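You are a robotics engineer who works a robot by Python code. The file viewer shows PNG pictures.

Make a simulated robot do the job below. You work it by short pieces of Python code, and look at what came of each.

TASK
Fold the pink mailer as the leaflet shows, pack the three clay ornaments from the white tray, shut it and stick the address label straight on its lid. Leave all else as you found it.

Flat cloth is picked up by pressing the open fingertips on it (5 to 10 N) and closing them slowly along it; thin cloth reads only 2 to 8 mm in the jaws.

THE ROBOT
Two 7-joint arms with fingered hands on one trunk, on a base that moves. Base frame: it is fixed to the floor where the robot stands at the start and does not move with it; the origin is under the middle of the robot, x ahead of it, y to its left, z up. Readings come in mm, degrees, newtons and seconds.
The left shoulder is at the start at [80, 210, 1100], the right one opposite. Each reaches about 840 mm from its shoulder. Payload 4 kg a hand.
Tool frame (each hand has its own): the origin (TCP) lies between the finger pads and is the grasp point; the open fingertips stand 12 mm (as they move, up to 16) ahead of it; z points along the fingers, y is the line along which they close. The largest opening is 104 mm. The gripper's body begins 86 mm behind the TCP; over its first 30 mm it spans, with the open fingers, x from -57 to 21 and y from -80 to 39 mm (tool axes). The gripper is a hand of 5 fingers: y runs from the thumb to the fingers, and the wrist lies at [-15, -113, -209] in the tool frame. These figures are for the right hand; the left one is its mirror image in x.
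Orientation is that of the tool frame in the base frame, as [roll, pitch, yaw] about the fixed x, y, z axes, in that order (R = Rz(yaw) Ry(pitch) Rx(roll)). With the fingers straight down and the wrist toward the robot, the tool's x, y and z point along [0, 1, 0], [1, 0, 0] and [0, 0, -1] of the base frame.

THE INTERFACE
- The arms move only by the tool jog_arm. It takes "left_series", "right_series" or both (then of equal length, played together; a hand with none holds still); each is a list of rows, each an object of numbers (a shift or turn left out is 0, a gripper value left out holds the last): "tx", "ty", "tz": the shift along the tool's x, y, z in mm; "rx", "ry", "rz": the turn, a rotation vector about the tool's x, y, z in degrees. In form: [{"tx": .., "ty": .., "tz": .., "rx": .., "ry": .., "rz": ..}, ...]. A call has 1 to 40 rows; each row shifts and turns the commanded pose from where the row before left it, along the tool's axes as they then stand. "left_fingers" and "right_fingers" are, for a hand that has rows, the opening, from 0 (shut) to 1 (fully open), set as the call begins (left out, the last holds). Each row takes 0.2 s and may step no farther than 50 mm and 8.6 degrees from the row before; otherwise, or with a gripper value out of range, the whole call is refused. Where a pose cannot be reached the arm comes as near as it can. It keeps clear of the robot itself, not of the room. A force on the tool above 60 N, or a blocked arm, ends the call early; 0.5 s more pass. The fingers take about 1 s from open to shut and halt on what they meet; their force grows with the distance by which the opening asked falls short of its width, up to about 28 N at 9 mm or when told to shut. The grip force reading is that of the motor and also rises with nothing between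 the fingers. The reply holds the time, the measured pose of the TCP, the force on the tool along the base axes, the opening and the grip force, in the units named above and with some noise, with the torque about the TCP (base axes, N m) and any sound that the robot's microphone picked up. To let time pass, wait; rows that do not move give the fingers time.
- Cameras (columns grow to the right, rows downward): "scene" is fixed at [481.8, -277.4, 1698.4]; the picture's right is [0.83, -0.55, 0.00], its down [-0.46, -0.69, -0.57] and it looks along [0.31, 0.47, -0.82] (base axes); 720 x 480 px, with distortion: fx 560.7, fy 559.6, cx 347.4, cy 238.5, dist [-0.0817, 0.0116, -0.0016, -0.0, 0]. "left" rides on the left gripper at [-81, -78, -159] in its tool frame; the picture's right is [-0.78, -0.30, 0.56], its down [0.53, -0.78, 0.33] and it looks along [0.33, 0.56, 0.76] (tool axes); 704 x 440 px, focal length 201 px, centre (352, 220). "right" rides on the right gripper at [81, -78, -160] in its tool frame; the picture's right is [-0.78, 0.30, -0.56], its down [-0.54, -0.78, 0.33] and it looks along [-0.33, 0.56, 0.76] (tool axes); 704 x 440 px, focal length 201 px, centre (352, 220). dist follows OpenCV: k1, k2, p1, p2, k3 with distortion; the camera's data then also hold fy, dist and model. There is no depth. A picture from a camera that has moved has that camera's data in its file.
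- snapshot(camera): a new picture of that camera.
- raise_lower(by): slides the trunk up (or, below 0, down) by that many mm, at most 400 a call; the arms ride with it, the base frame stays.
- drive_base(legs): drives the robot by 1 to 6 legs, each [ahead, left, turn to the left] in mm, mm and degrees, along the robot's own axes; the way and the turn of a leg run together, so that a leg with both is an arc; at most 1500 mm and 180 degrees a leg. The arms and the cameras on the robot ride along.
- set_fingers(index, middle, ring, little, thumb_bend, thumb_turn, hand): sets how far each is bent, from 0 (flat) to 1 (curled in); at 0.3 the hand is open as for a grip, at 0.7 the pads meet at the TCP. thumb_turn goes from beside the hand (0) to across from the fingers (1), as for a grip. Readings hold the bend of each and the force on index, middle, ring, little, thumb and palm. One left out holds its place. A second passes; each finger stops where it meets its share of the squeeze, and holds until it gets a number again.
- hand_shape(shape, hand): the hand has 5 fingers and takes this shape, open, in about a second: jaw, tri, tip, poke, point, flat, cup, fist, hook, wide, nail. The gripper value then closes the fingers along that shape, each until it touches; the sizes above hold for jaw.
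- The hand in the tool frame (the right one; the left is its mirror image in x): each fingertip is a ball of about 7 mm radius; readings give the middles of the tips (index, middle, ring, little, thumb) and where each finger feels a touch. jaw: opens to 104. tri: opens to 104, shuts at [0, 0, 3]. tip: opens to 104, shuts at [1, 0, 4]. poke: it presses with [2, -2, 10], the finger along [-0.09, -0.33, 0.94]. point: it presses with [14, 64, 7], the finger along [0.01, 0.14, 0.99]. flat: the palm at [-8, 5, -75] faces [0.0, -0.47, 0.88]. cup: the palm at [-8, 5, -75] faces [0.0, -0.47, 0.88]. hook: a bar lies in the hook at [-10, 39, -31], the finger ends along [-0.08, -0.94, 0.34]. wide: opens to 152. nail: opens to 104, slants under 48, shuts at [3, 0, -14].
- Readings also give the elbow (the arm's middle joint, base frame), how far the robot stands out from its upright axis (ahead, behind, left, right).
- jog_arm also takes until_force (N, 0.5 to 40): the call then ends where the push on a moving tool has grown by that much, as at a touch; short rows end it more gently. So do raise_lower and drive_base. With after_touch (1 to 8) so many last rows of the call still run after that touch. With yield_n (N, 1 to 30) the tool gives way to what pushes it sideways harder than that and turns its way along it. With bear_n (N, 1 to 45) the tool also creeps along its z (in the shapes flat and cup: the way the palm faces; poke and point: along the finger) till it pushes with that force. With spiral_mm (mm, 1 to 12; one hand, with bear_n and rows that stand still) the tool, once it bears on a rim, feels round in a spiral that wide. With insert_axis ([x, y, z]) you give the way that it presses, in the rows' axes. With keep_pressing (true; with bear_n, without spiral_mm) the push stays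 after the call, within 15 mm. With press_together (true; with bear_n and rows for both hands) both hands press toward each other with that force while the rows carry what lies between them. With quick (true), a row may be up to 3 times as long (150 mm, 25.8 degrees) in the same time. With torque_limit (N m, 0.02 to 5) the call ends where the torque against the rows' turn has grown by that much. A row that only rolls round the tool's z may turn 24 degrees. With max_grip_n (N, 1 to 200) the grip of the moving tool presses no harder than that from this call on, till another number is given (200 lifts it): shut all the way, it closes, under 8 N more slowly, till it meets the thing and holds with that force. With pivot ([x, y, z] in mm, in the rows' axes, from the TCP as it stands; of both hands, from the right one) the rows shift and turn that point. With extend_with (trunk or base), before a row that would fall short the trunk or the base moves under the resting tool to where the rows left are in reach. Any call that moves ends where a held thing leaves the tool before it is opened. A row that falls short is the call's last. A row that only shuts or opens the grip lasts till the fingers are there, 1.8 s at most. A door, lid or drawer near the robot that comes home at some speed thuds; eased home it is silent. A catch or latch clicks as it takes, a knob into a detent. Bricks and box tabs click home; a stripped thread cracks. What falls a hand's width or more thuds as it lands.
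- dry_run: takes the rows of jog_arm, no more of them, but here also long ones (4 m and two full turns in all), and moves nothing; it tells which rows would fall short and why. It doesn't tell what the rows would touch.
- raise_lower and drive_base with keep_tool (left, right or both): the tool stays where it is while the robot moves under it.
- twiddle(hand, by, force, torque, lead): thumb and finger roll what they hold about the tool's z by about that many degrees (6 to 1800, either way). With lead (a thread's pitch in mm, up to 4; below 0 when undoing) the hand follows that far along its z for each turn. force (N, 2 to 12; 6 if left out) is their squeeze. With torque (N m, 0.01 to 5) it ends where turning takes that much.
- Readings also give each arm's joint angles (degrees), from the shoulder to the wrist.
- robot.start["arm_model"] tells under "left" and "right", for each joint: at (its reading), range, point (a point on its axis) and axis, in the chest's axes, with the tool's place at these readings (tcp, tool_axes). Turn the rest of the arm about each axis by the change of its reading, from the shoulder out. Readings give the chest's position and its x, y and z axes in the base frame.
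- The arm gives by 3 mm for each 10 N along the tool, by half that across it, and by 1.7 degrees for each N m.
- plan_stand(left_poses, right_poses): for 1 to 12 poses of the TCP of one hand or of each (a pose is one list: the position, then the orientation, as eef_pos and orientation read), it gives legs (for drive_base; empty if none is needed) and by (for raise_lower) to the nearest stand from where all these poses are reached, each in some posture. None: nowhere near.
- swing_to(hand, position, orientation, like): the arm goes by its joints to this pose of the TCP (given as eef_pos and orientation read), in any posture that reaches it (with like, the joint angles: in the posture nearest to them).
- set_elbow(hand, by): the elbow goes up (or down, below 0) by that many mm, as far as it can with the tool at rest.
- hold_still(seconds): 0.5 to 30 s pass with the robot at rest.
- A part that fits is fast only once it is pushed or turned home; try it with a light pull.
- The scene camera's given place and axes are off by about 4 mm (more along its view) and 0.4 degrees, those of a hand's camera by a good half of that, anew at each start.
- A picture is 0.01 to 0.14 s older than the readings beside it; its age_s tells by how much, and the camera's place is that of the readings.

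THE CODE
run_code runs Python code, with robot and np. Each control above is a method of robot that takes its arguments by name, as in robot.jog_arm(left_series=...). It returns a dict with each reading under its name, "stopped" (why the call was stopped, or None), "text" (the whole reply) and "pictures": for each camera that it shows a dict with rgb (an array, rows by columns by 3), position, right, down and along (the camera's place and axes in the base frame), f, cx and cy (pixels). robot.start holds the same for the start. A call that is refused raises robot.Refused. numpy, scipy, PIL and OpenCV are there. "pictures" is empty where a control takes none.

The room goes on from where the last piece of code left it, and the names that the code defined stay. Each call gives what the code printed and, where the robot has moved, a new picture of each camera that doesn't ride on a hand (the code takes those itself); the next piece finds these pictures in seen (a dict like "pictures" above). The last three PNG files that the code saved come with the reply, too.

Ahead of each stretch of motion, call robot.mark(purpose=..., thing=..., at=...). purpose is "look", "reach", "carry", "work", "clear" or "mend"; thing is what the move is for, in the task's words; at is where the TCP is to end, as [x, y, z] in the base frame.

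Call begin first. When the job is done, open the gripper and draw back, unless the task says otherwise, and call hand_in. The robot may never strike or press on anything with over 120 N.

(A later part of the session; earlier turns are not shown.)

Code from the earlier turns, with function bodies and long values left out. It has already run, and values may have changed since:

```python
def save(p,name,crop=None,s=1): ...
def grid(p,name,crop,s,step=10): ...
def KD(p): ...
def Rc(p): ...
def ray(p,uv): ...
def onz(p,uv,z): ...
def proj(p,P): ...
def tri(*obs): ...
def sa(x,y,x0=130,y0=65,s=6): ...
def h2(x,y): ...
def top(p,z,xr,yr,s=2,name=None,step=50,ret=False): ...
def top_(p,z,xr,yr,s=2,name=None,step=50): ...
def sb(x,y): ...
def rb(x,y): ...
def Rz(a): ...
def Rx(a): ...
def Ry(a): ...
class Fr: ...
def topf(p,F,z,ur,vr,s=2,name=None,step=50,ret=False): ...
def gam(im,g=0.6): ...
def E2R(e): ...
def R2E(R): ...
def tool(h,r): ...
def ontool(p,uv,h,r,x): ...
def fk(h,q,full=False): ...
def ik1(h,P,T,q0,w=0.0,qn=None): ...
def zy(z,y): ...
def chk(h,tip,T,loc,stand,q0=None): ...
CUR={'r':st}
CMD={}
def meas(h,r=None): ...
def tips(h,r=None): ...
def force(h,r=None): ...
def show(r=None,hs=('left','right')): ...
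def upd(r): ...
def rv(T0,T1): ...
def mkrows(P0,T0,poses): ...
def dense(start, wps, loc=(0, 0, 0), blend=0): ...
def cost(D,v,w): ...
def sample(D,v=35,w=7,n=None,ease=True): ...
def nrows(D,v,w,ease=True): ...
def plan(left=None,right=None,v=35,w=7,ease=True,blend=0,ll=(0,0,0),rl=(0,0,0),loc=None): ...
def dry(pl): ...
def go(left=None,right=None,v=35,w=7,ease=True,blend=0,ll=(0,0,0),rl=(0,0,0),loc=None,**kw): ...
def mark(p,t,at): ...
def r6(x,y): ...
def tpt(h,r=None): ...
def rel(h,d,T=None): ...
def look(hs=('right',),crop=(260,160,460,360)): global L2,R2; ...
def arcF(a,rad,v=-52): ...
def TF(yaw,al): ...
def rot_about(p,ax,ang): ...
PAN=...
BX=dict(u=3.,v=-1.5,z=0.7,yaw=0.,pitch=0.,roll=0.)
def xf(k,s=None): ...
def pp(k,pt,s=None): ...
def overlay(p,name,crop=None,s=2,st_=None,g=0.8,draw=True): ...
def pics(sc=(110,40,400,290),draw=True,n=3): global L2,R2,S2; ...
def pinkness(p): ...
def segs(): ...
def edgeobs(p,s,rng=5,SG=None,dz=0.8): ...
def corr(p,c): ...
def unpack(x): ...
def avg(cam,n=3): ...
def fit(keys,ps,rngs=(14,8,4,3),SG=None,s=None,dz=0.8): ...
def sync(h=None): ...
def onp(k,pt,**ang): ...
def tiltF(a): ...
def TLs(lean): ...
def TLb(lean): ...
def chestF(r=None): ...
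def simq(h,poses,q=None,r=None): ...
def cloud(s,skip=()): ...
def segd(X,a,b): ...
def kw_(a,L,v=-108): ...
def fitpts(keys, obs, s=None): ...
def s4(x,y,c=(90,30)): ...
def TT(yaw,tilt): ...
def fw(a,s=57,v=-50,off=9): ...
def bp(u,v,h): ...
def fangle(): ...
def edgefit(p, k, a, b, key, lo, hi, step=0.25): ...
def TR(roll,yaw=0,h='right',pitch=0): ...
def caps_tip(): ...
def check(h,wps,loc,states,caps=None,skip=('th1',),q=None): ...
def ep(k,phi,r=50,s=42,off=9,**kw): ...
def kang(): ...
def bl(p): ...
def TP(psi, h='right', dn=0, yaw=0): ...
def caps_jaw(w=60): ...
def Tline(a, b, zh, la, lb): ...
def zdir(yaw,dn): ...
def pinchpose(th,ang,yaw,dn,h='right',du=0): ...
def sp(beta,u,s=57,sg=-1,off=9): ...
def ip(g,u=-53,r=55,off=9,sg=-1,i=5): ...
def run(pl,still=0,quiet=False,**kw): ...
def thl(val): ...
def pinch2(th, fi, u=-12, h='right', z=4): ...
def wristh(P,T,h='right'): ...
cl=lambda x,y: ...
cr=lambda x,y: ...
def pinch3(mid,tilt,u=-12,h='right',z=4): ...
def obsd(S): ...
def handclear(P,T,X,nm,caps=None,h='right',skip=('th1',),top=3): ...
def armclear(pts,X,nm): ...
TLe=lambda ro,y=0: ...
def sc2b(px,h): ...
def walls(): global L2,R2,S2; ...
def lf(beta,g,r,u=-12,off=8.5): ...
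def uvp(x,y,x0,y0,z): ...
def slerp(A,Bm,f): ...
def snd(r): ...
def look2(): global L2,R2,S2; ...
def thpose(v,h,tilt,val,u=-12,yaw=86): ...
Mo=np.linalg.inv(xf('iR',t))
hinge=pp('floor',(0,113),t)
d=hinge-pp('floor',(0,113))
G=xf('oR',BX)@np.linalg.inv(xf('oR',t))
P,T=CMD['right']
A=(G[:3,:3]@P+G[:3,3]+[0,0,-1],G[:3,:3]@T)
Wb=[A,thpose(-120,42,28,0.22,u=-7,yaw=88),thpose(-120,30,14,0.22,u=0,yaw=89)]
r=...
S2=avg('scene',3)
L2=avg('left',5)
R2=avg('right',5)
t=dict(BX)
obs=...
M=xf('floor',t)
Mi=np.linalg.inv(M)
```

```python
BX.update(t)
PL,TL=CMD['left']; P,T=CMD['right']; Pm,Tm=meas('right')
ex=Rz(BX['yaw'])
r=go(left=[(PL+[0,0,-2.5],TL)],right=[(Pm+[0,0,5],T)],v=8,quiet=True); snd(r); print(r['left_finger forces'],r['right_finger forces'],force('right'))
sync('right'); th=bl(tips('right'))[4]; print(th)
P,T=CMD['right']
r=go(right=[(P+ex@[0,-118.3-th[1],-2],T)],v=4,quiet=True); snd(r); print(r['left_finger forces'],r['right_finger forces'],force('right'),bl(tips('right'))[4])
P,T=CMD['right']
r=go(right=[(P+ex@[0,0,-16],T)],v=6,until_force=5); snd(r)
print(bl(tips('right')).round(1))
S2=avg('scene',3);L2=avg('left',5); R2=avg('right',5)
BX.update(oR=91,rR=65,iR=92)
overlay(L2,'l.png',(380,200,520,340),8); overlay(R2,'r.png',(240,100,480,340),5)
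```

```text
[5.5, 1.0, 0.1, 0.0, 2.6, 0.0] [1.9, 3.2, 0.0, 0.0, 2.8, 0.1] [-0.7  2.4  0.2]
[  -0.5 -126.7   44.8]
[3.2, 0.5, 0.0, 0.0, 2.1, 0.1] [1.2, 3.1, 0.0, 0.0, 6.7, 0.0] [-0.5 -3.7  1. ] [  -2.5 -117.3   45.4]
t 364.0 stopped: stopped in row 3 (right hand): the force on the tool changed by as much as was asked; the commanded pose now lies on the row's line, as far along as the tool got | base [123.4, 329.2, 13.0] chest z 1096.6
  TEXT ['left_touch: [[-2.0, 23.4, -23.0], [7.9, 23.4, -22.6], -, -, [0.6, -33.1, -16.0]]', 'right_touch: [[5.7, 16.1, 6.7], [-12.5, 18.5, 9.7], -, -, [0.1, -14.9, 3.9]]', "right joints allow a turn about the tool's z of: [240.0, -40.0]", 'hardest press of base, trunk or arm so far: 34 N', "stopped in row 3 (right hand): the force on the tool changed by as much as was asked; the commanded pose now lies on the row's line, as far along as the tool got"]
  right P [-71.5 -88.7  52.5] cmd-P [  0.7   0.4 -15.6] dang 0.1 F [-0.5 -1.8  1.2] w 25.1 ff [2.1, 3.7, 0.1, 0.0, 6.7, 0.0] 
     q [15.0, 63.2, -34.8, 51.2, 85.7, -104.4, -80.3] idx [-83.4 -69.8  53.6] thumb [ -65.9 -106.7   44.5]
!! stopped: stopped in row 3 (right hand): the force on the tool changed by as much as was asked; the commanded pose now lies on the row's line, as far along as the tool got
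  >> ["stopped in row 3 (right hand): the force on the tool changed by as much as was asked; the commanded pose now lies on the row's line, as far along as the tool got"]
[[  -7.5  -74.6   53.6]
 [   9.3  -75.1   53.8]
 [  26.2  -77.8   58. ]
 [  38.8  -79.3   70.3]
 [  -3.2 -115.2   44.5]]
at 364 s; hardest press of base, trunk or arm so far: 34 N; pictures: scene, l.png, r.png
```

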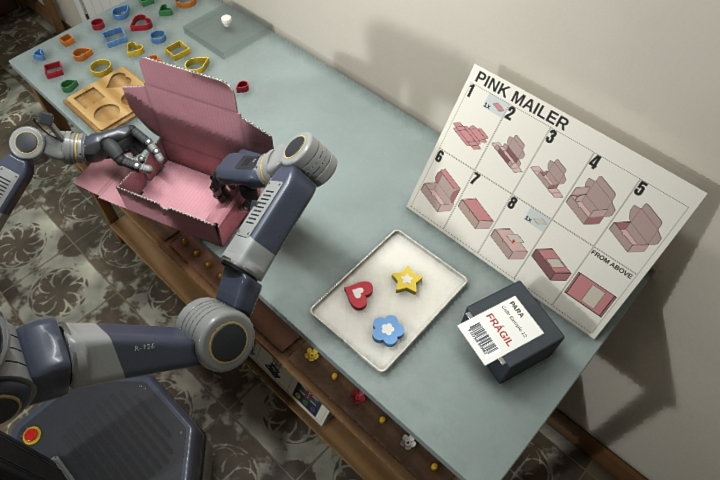

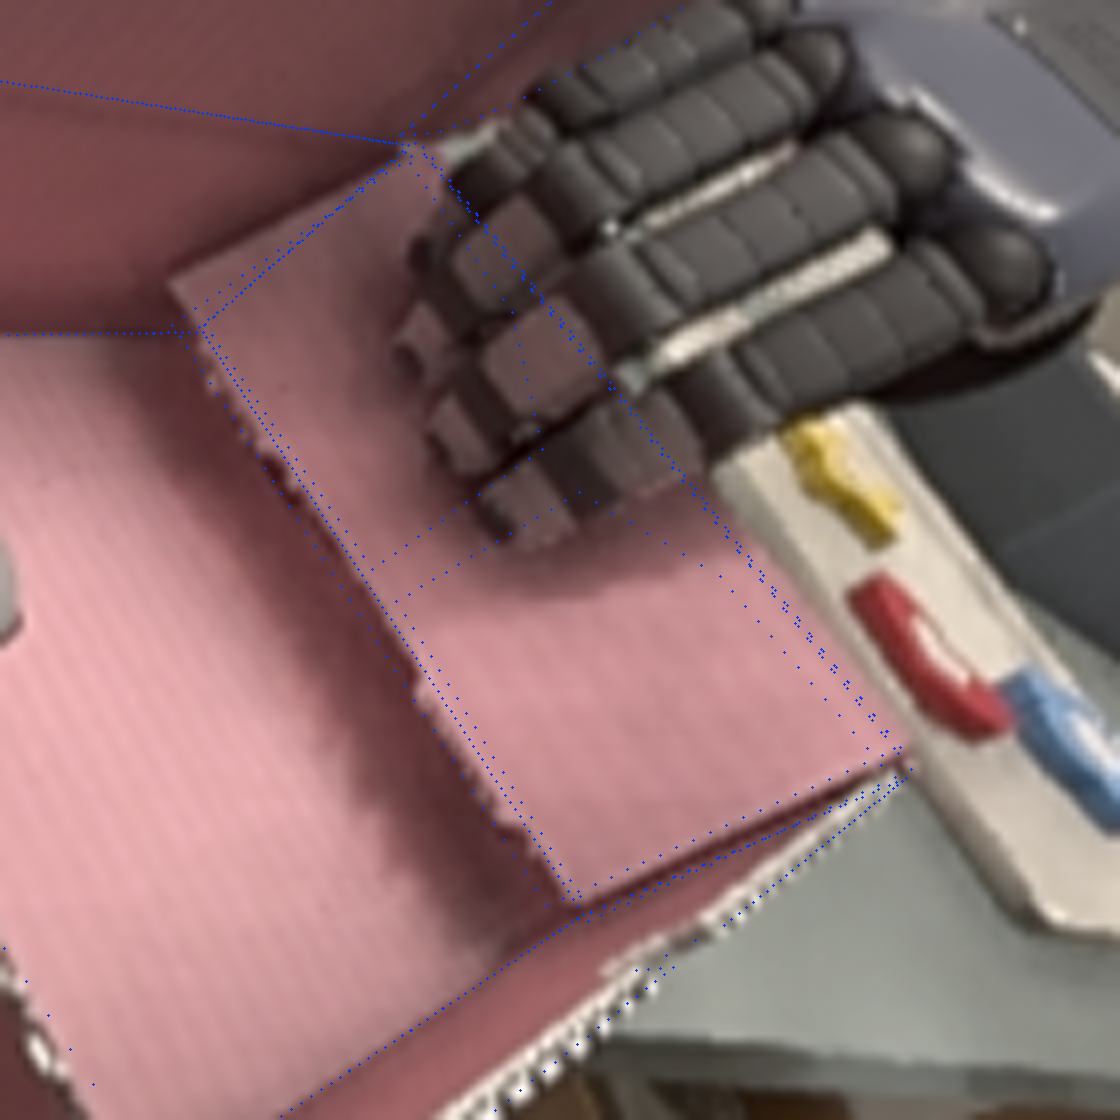

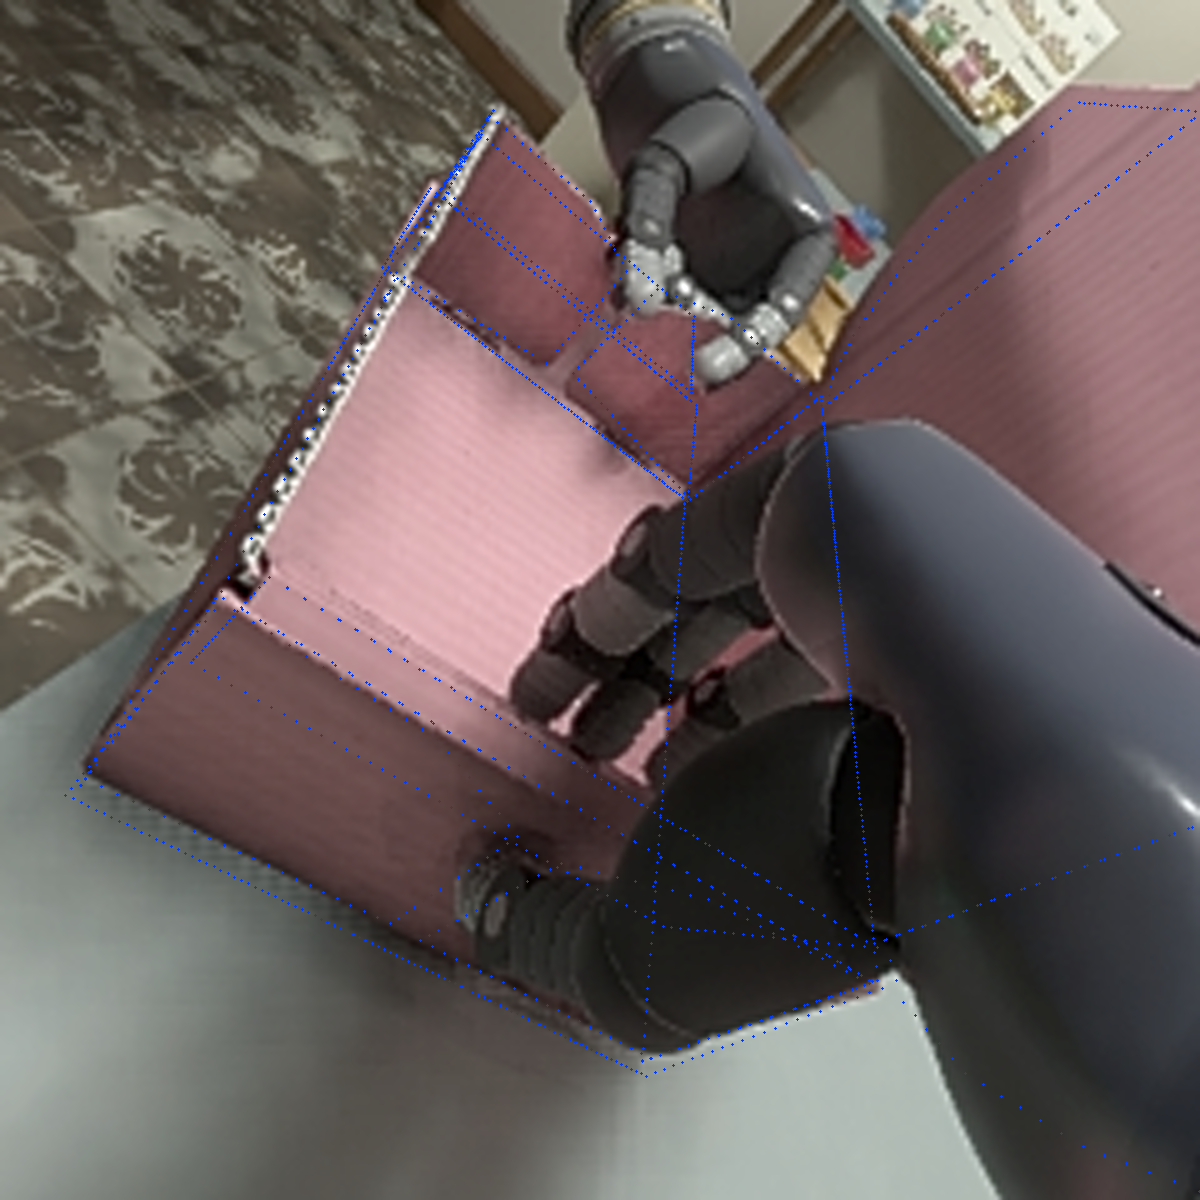

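```python
print(BX); show()
for k,v in PAN.items(): print(k,v[0],v[1],v[2],np.array(v[3])[:,:2].tolist())
pics(draw=False,n=5)
overlay(S2,'s.png',(60,40,340,280),4,g=1,draw=False)
overlay(R2,'r.png',(200,60,520,360),4,draw=False)
overlay(L2,'l.png',(300,140,600,400),4,draw=False)
```

```text
{'u': np.float64(-101.26498687305283), 'v': np.float64(2.987237750505045), 'z': 0.9, 'yaw': np.float64(19.48680024528634), 'pitch': 0, 'roll': 0, 'F': np.float64(88.17442562584), 'K': np.float64(88.75884688853405), 'lid': np.float64(-0.13216752878692056), 'tuck': 0.0, 'eFL': 80, 'eKL': 73, 'wL': 0.0, 'oL': np.float64(1.0805462374589214), 'rL': 0.0, 'iL': 0.0, 'eFR': 90, 'eKR': 90, 'wR': np.float64(0.676564812389768), 'oR': 91, 'rR': 65, 'iR': 92}
t 364.0 stopped: stopped in row 3 (right hand): the force on the tool changed by as much as was asked; the commanded pose now lies on the row's line, as far along as the tool got | base [123.4, 329.2, 13.0] chest z 1096.6
  TEXT ['left_touch: [[-2.0, 23.4, -23.0], [7.9, 23.4, -22.6], -, -, [0.6, -33.1, -16.0]]', 'right_touch: [[5.7, 16.1, 6.7], [-12.5, 18.5, 9.7], -, -, [0.1, -14.9, 3.9]]', "right joints allow a turn about the tool's z of: [240.0, -40.0]", 'hardest press of base, trunk or arm so far: 34 N', "stopped in row 3 (right hand): the force on the tool changed by as much as was asked; the commanded pose now lies on the row's line, as far along as the tool got"]
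  left P [-118.8  101.1   54.7] cmd-P [-0.7 -0.3 -5.2] dang 0.3 F [0.8 0.4 3.3] w 18.0 ff [1.7, 0.6, 0.0, 0.0, 1.7, 0.0] 
     q [69.5, 4.6, -53.0, 108.2, 66.1, -62.7, 19.1] idx [-104.4   96.5   60.1] thumb [-137.3   90.8   61.8]
  right P [-71.5 -88.7  52.5] cmd-P [ 0.2  0.7 -0.3] dang 0.0 F [-0.5 -1.8  1.2] w 25.1 ff [2.1, 3.7, 0.1, 0.0, 6.7, 0.0] 
     q [15.0, 63.2, -34.8, 51.2, 85.7, -104.4, -80.3] idx [-83.4 -69.8  53.6] thumb [ -65.9 -106.7   44.5]
floor None None None [[-71.5, -113.0], [-71.5, 113.0], [71.5, 113.0], [71.5, -113.0]]
F floor (-71.5, 0, 0) (0, 1, 0) [[-71.5, -110.0], [-140.5, -110.0], [-140.5, -10.0], [-131.0, 0.0], [-140.5, 10.0], [-140.5, 110.0], [-71.5, 110.0]]
K floor (71.5, 0, 0) (0, -1, 0) [[71.5, -110.0], [140.5, -110.0], [140.5, 110.0], [71.5, 110.0]]
lid K (140.5, 0, 0) (0, -1, 0) [[140.5, -102.0], [280.0, -102.0], [280.0, 102.0], [140.5, 102.0]]
tuck lid (280, 0, 0) (0, -1, 0) [[280, -97], [325, -97], [338, -91], [344, -78], [344, 78], [338, 91], [325, 97], [280, 97]]
eFL F (0, 110, 0) (1, 0, 0) [[-74.5, 110.0], [-74.5, 177.5], [-122.0, 177.5], [-135.0, 152.0], [-138.5, 110.0]]
eKL K (0, 110, 0) (1, 0, 0) [[74.5, 110.0], [74.5, 177.5], [122.0, 177.5], [135.0, 152.0], [138.5, 110.0]]
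wL lid (0, 102, 0) (1, 0, 0) [[143, 102], [146, 116], [157, 132], [175, 147], [202, 162], [252, 162], [273, 102]]
oL floor (0, 113, 0) (1, 0, 0) [[-73, 113], [-73, 183], [73, 183], [73, 113]]
rL oL (0, 183, 0) (1, 0, 0) [[-69.0, 183.0], [-69.0, 189.5], [69.0, 189.5], [69.0, 183.0]]
iL rL (0, 189.5, 0) (1, 0, 0) [[-69.0, 189.5], [-66.0, 256.0], [66.0, 256.0], [69.0, 189.5]]
eFR F (0, -110, 0) (-1, 0, 0) [[-74.5, -110.0], [-74.5, -177.5], [-122.0, -177.5], [-135.0, -152.0], [-138.5, -110.0]]
eKR K (0, -110, 0) (-1, 0, 0) [[74.5, -110.0], [74.5, -177.5], [122.0, -177.5], [135.0, -152.0], [138.5, -110.0]]
wR lid (0, -102, 0) (-1, 0, 0) [[143, -102], [146, -116], [157, -132], [175, -147], [202, -162], [252, -162], [273, -102]]
oR floor (0, -113, 0) (-1, 0, 0) [[-73, -113], [-73, -183], [73, -183], [73, -113]]
rR oR (0, -183, 0) (-1, 0, 0) [[-69.0, -183.0], [-69.0, -189.5], [69.0, -189.5], [69.0, -183.0]]
iR rR (0, -189.5, 0) (-1, 0, 0) [[-69.0, -189.5], [-66.0, -256.0], [66.0, -256.0], [69.0, -189.5]]
at 364 s; hardest press of base, trunk or arm so far: 34 N; pictures: s.png, r.png, l.png
```

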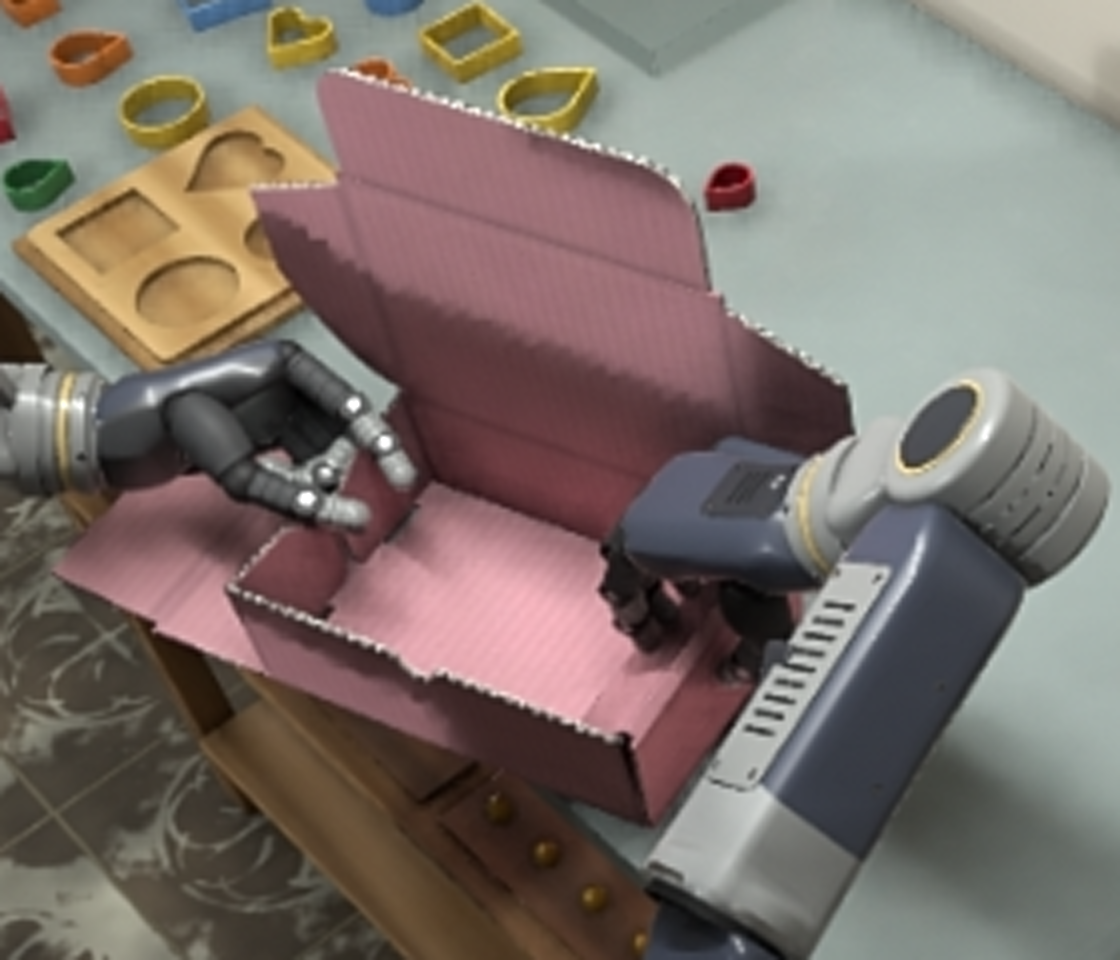

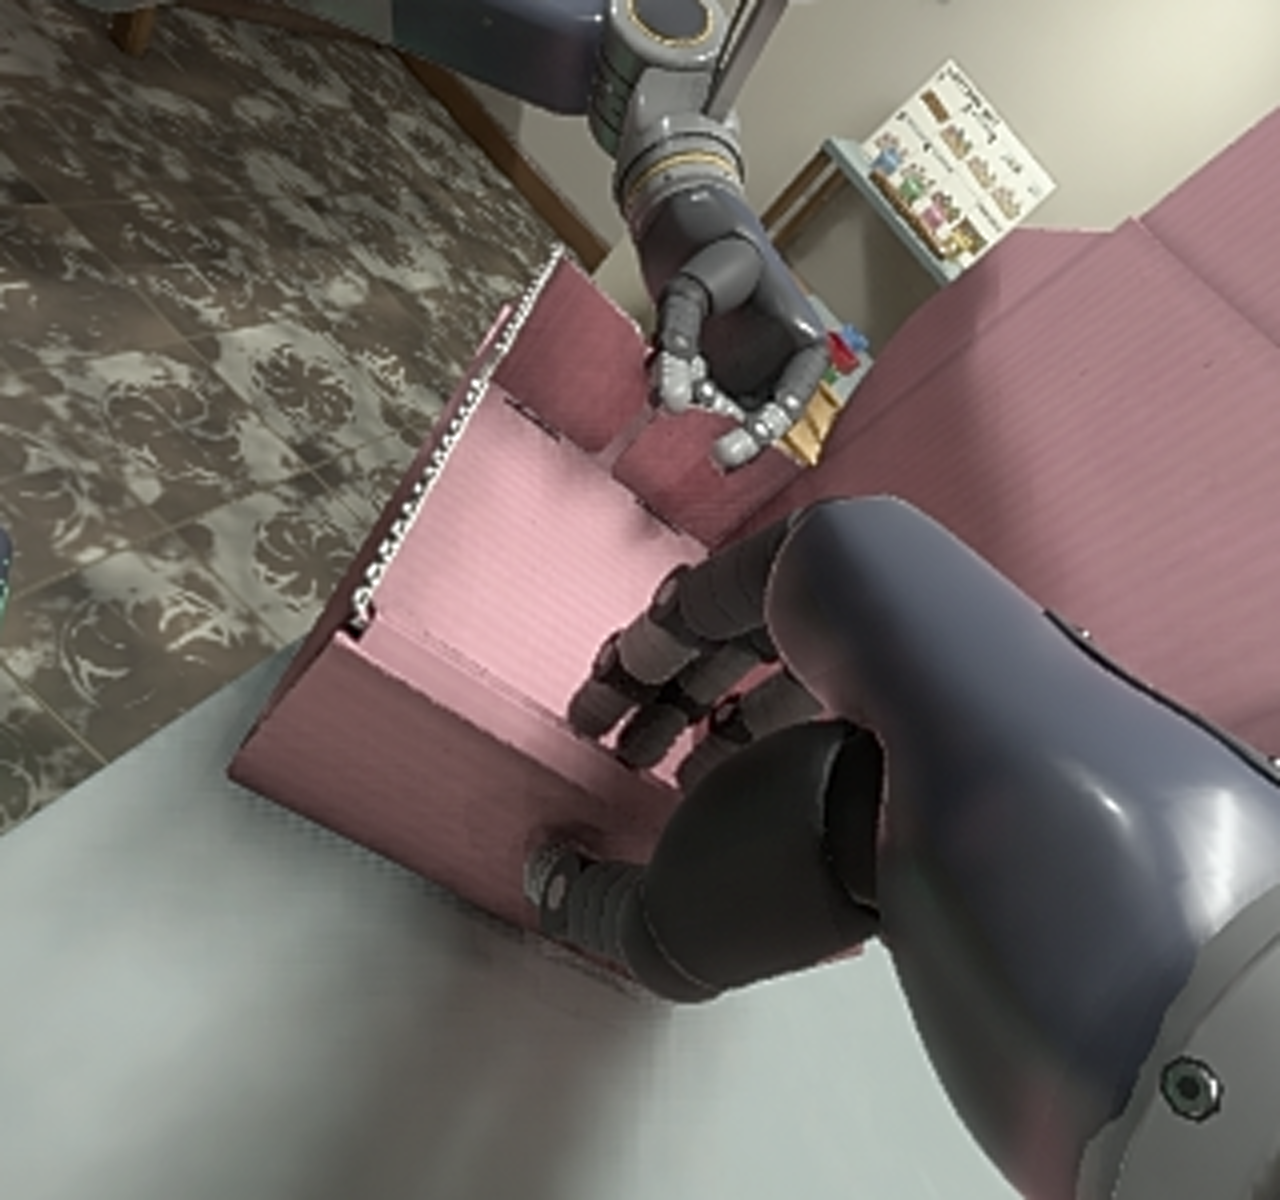

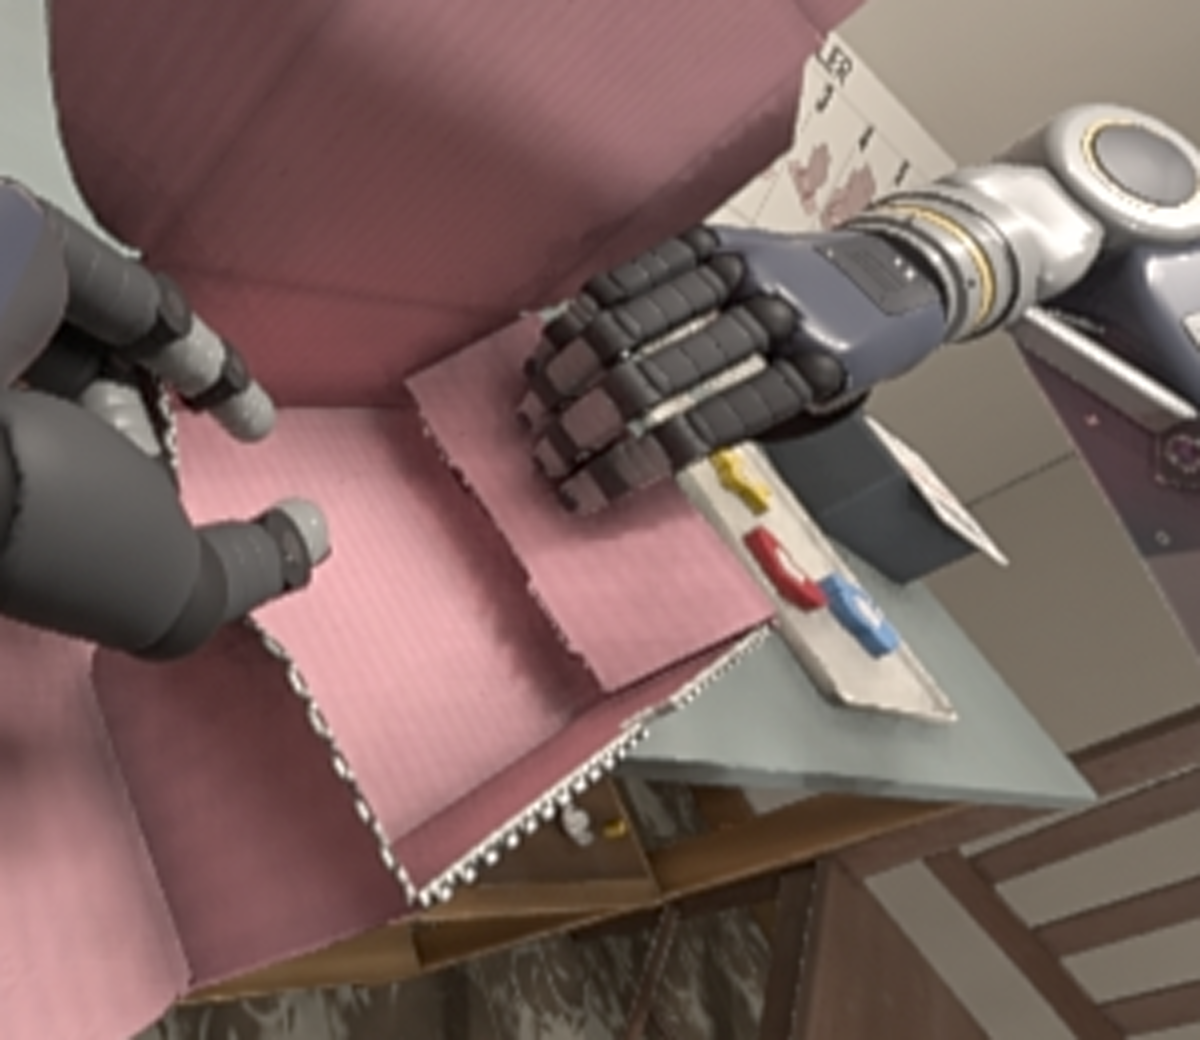

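```python
Rr=lambda x,y:uvp(x,y,200,60,4); Ll=lambda x,y:uvp(x,y,300,140,4); Ss=lambda x,y:uvp(x,y,60,40,4)
obs=[(R2,Rr(230,772),'floor',[(-73,-114,0)]),(R2,Rr(860,952),'floor',[(73,-114,0)]),(R2,Rr(338,633),'oR',[(-73,-183,-1)]),(R2,Rr(558,247),'F',[(-140.5,110,0)]),
(R2,Rr(490,380),'floor',[(-70.5,110,1)]),(R2,Rr(708,548),'floor',[(70.5,110,1)]),(R2,Rr(1013,228),'wL',[(252,162,0)]),
(L2,Ll(418,900),'F',[(-140.5,110,0)]),(L2,Ll(772,628),'F',[(-140.5,-110,0)]),(L2,Ll(405,380),'iR',[(66,-256,0)]),(L2,Ll(605,692),'iR',[(-66,-256,0)]),(L2,Ll(775,615),'iR',[(-69,-189.5,-1)]),
(S2,Ss(230,588),'F',[(-140.5,110,0)]),(S2,Ss(630,740),'F',[(-140.5,-110,0)]),(S2,Ss(648,825),'floor',[(-73,-114,0)]),(S2,Ss(432,482),'floor',[(70.5,110,1)]),(S2,Ss(252,190),'wL',[(252,162,0)]),(S2,Ss(848,385),'wR',[(252,-162,0)]),(S2,Ss(55,572),'iL',[(-66,256,0)])]
BX.update(oR=87,rR=61,iR=78)
fitpts(['u','v','yaw','F','K','oR','rR','iR','oL'],obs)
overlay(S2,'s.png',(60,40,340,280),4,g=1)
overlay(R2,'r.png',(230,170,430,330),6)
overlay(L2,'l.png',(360,190,520,380),6)
print(bl(tips('right')),bl(tips('left')),bl(meas('right')[0]))
```

```text
fitpts {'u': -101.8, 'v': 14.3, 'yaw': 20.2, 'F': 87.6, 'K': 90.5, 'oR': 85.0, 'rR': 27.5, 'iR': 119.1, 'oL': 0.2} res [  4.6   0.7 -42.4   9.7   6.5   3.5   1.   -1.2  -2.5  -2.1   0.9   0.2  -0.5  -0.4  -1.7   2.1  -3.6  -1.1  -1.5  -0.6  -2.   -3.5  -1.4  -4.6  -1.6  -0.9  -2.8  -1.9
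   1.8  -1.5  -0.4  -1.7  -1.8  -0.9  -0.9  -2.3  -0.6   0.4]
[[ -11.8  -85.3   53.6]
 [   5.   -86.1   53.8]
 [  21.8  -88.9   58. ]
 [  34.4  -90.6   70.3]
 [  -8.  -126.    44.5]] [[ 25.9  78.1  60.1]
 [  0.8 129.1  58. ]
 [ 10.2 151.8  49.6]
 [ 12.  160.2  39.9]
 [ -6.9  84.1  61.8]] [  -7.1 -107.1   52.5]
at 364 s; hardest press of base, trunk or arm so far: 34 N; pictures: s.png, r.png, l.png
```

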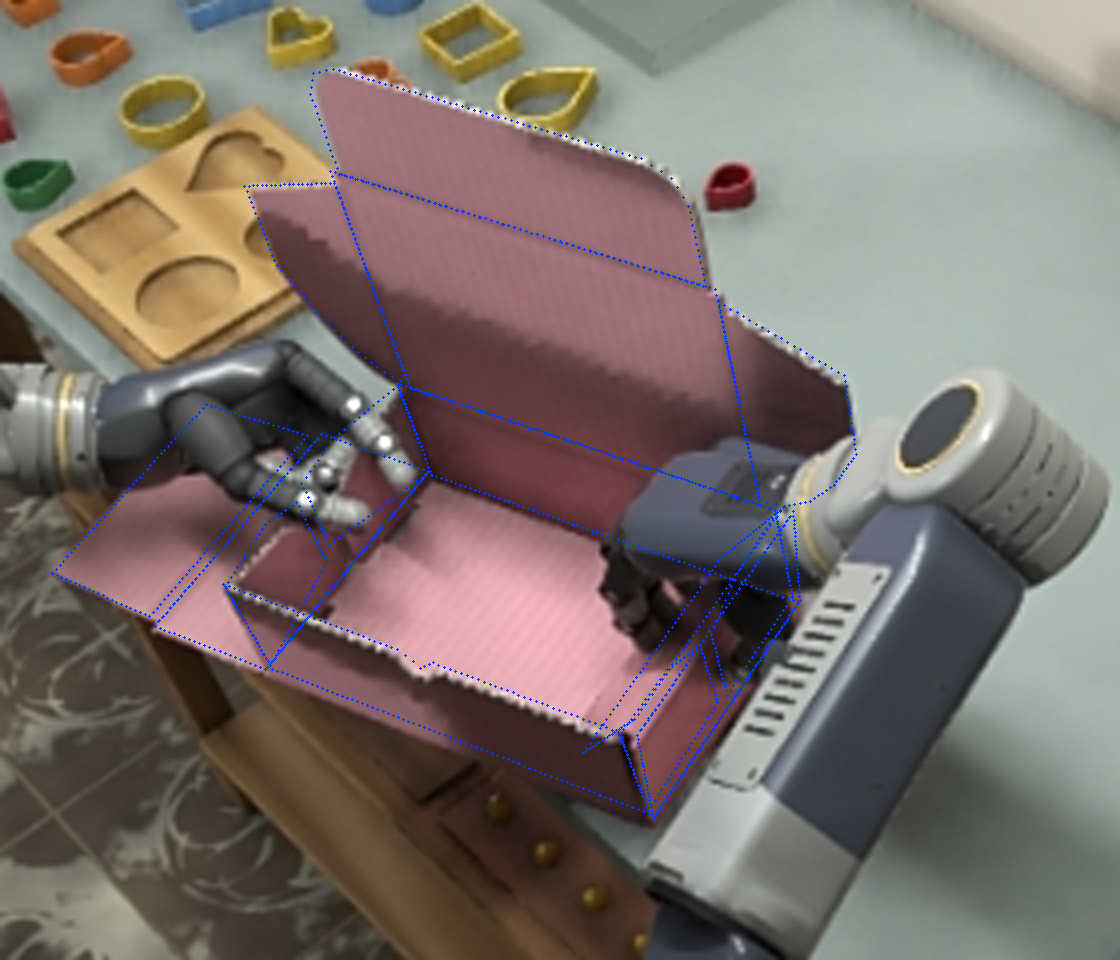

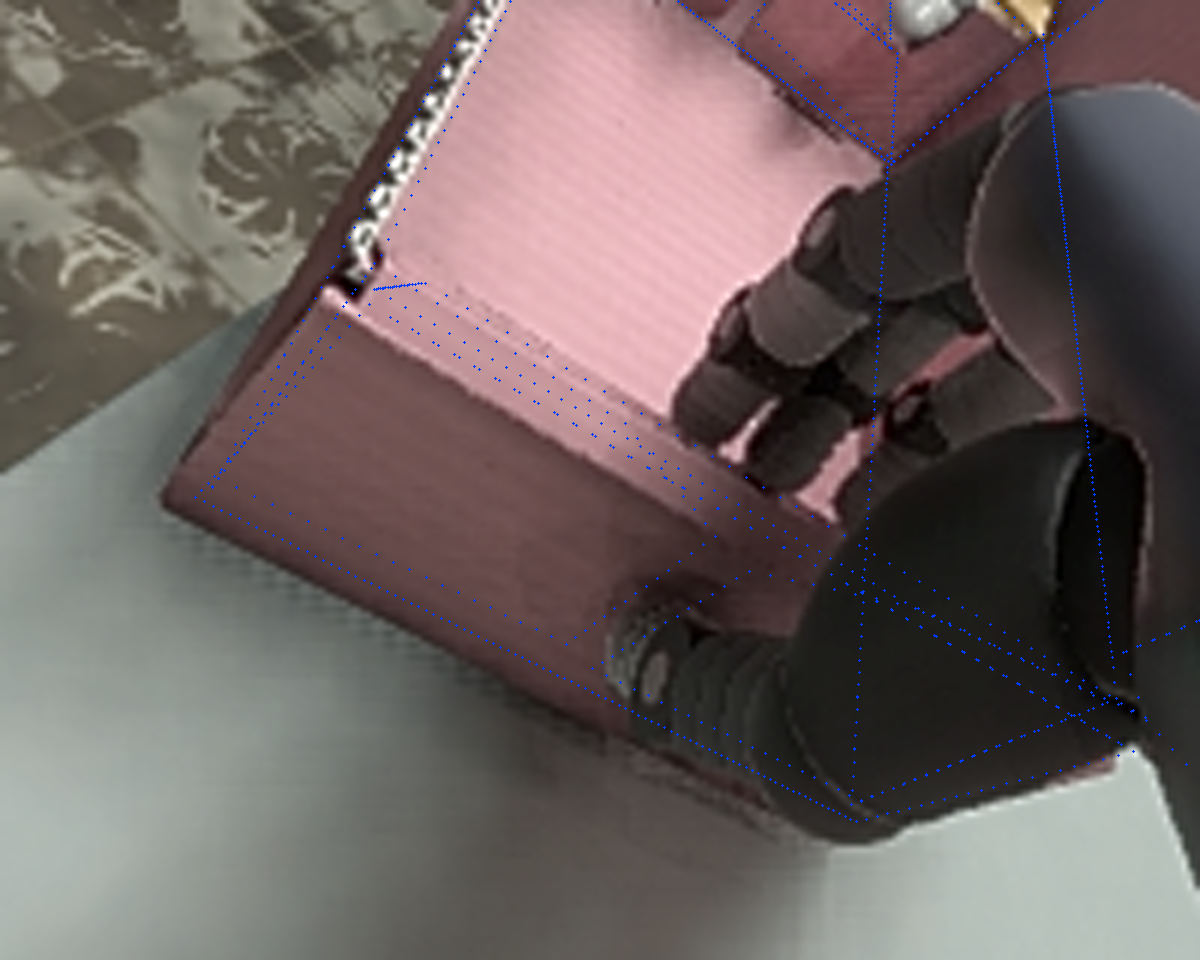

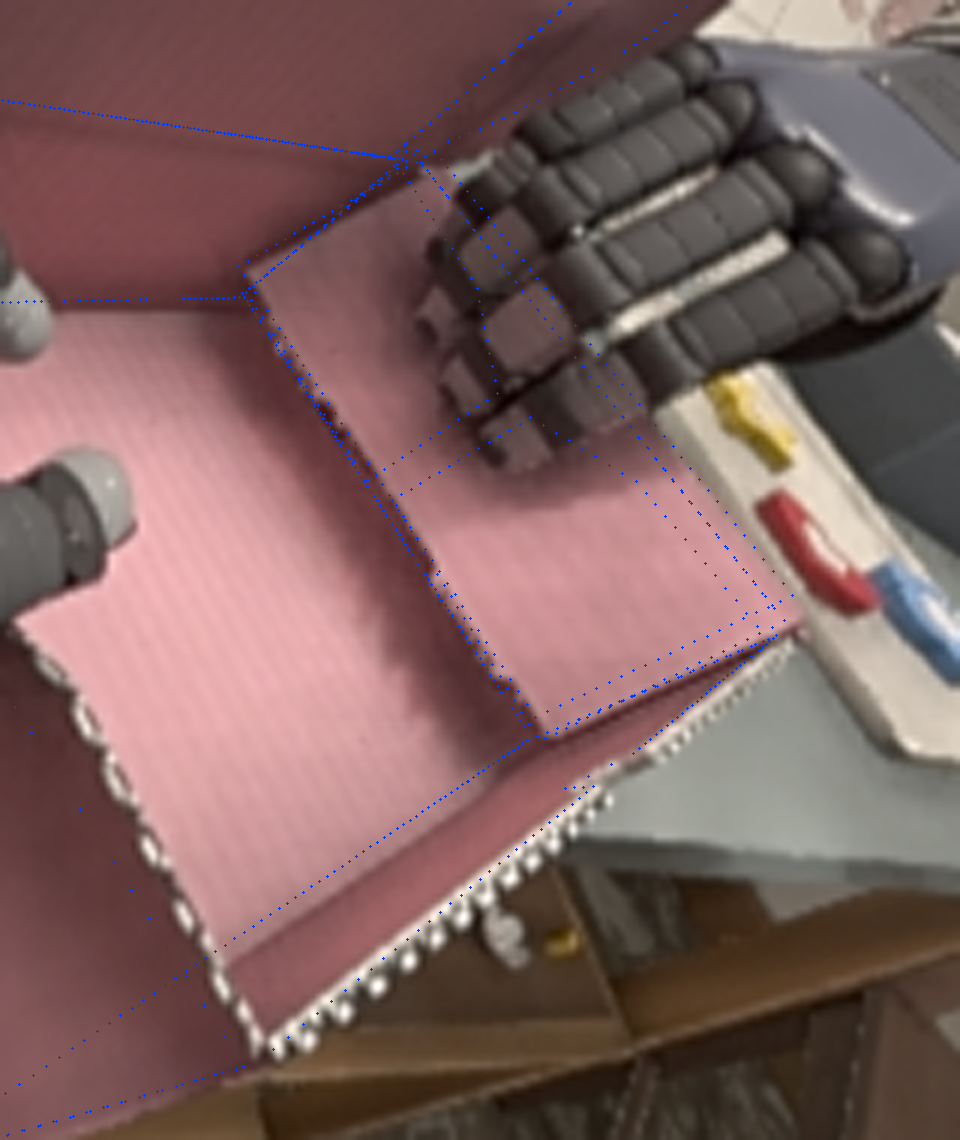

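```python
obs[1]=(R2,Rr(860,950),'oR',[(73,-183,-1)])
BX.update(oR=87,rR=61,iR=78)
fitpts(['u','v','yaw','F','K','oR','rR','iR','oL'],obs)
overlay(S2,'s.png',(60,40,340,280),4,g=1)
overlay(R2,'r.png',(230,170,430,330),6)
overlay(L2,'l.png',(360,190,520,380),6)
print(bl(tips('right')),bl(tips('left')),bl(meas('right')[0]),bl(meas('left')[0]))
```

```text
fitpts {'u': -103.5, 'v': 10.2, 'yaw': 19.2, 'F': 89.0, 'K': 90.4, 'oR': 86.2, 'rR': 53.2, 'iR': 85.2, 'oL': 0.8} res [-1.1  0.1  1.1 -0.3  0.3  0.5  0.9 -0.6 -3.4 -2.   0.4  1.2  0.   0.3 -0.1 -0.1 -1.5  0.8 -0.5 -0.   0.  -0.2 -0.  -0.6 -0.5 -0.7 -2.7 -0.2  1.5  0.9  1.  -0.7  0.
 -0.3 -0.1  0.5  0.3 -0.2]
[[  -7.4  -82.1   53.6]
 [   9.4  -82.6   53.8]
 [  26.3  -85.1   58. ]
 [  38.9  -86.6   70.3]
 [  -3.  -122.7   44.5]] [[ 27.6  81.8  60.1]
 [  1.7 132.5  58. ]
 [ 10.7 155.3  49.6]
 [ 12.4 163.7  39.9]
 [ -5.3  87.3  61.8]] [  -2.3 -103.8   52.5] [15.5 91.  54.7]
at 364 s; hardest press of base, trunk or arm so far: 34 N; pictures: s.png, r.png, l.png
```

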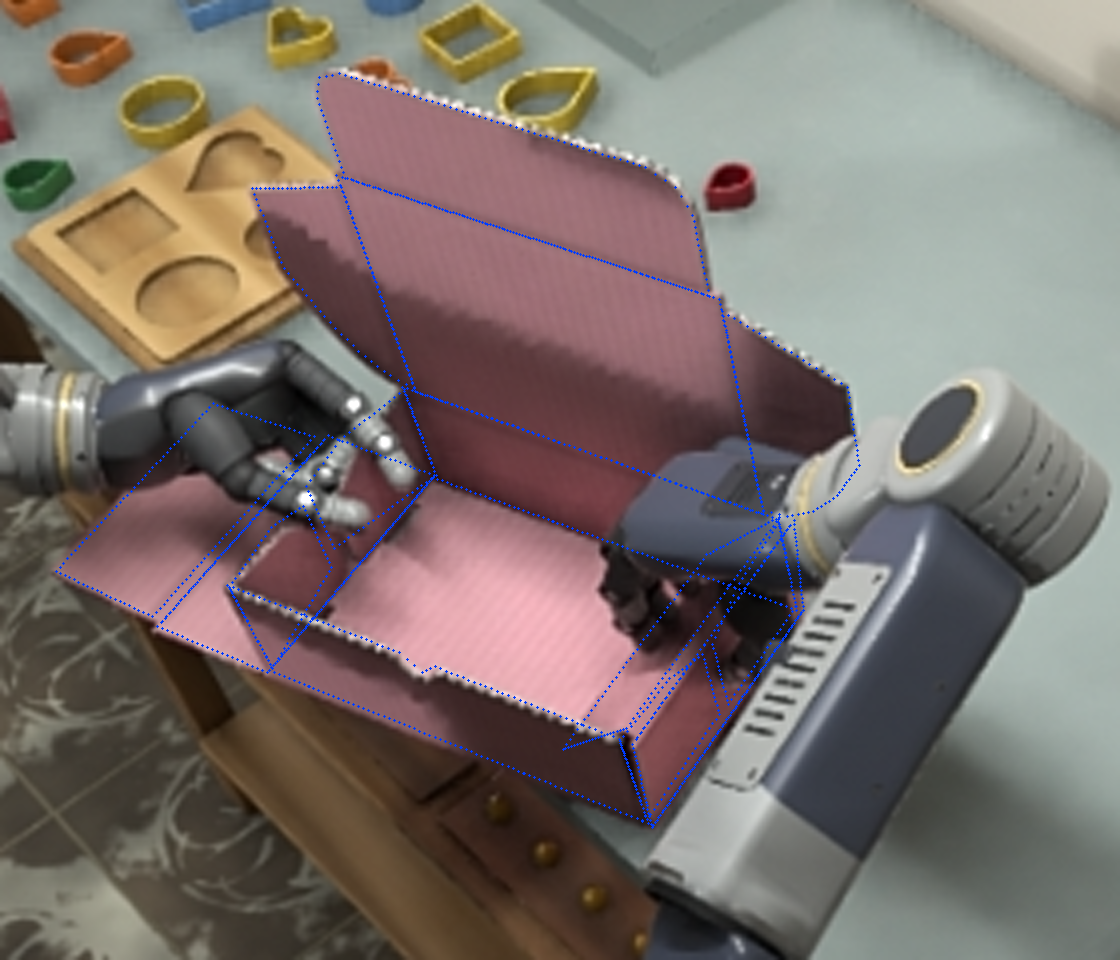

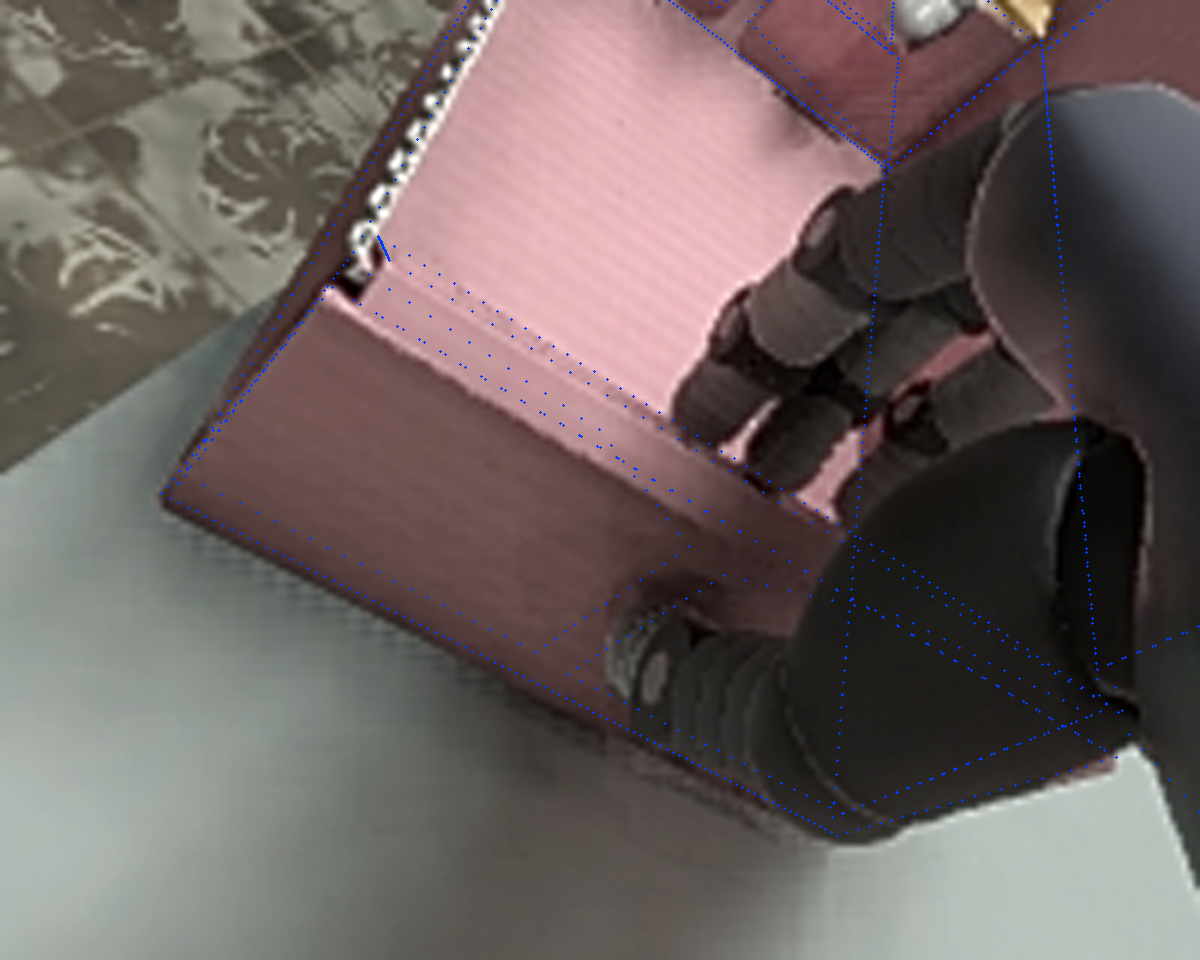

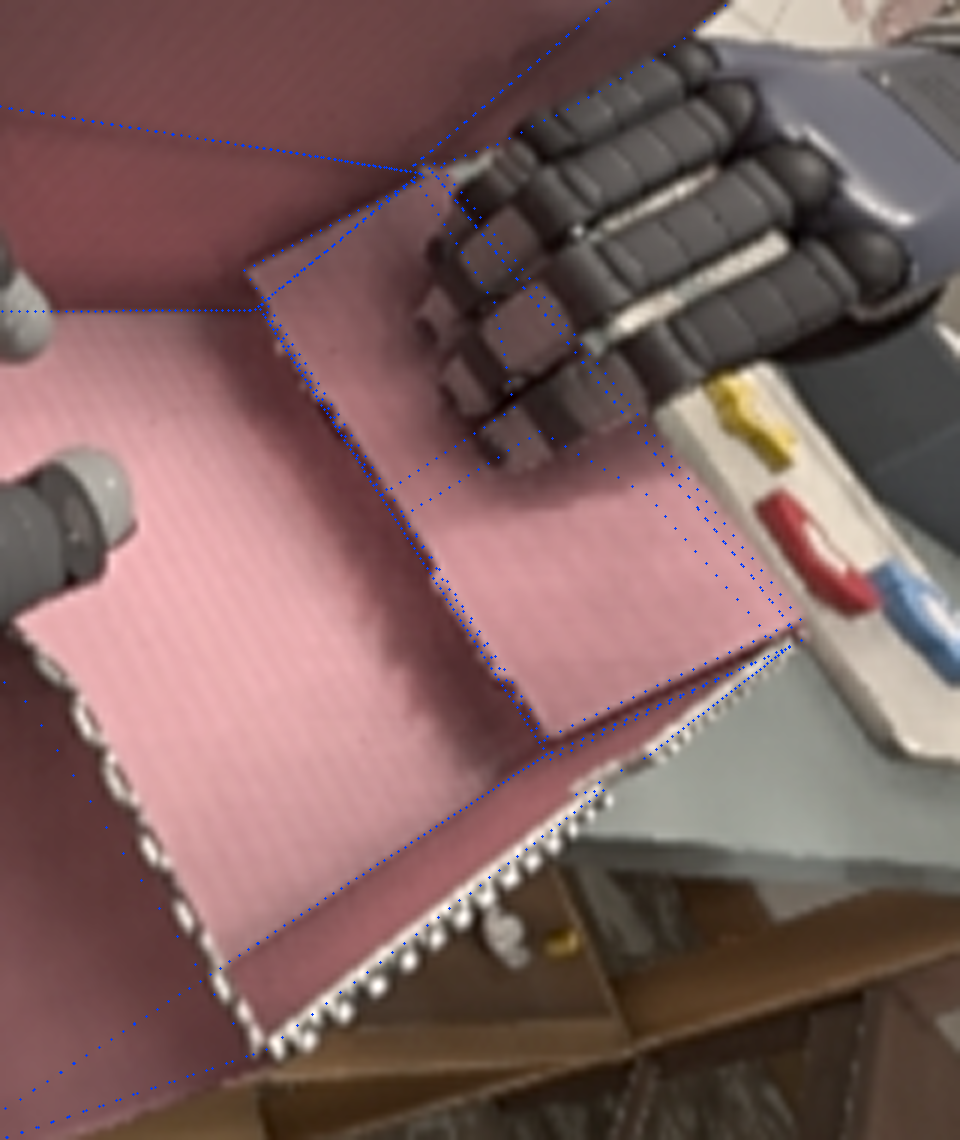

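```python
print([k for k in CUR['r'] if 'right' in k]); print({k:CUR['r'][k] for k in CUR['r'] if 'bend' in k})
mark('mend','pink mailer: hold it down by the left ears',CMD['left'][0]+[0,0,-3])
r=go(left=[(CMD['left'][0]+[0,0,-3],CMD['left'][1])],v=8,still=2); snd(r)
```

```text
['right_eef_pos', 'right_orientation', 'right_wrist_force', 'right_ft_torque', 'right_width', 'right_finger_force', 'right_shape', 'right_bend', 'right_finger forces', 'right_fingertips', 'right_touch', 'right_joint angles', 'right_elbow', "right joints allow a turn about the tool's z of", 'stopped in row 3 (right hand)']
{'left_bend': [0.63, 0.91, 0.98, 0.98, 0.62, 0.97], 'right_bend': [0.59, 0.59, 0.6, 0.6, 0.61, 1.0]}
t 364.8 stopped: None | base [123.4, 329.2, 13.0] chest z 1096.8
  TEXT ['left_touch: [[-2.9, 22.7, -22.9], [7.9, 24.7, -22.9], -, -, [0.0, -33.2, -15.9]]', 'right_touch: [[5.6, 15.7, 7.3], [-13.8, 17.0, 9.2], -, -, [0.0, -15.2, 3.5]]', "left joints allow a turn about the tool's z of: [180.0, -150.0]", 'hardest press of base, trunk or arm so far: 34 N']
  left P [-118.8  100.5   53.4] cmd-P [-0.7  0.4 -6.9] dang 0.2 F [1.4 0.6 8.1] w 17.5 ff [3.9, 1.0, 0.0, 0.1, 3.4, 0.1] 
     q [69.5, 4.3, -53.0, 108.1, 66.1, -62.5, 18.6] idx [-104.4   95.9   58.9] thumb [-137.3   90.2   60.4]
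at 365 s; hardest press of base, trunk or arm so far: 34 N; pictures: scene
```

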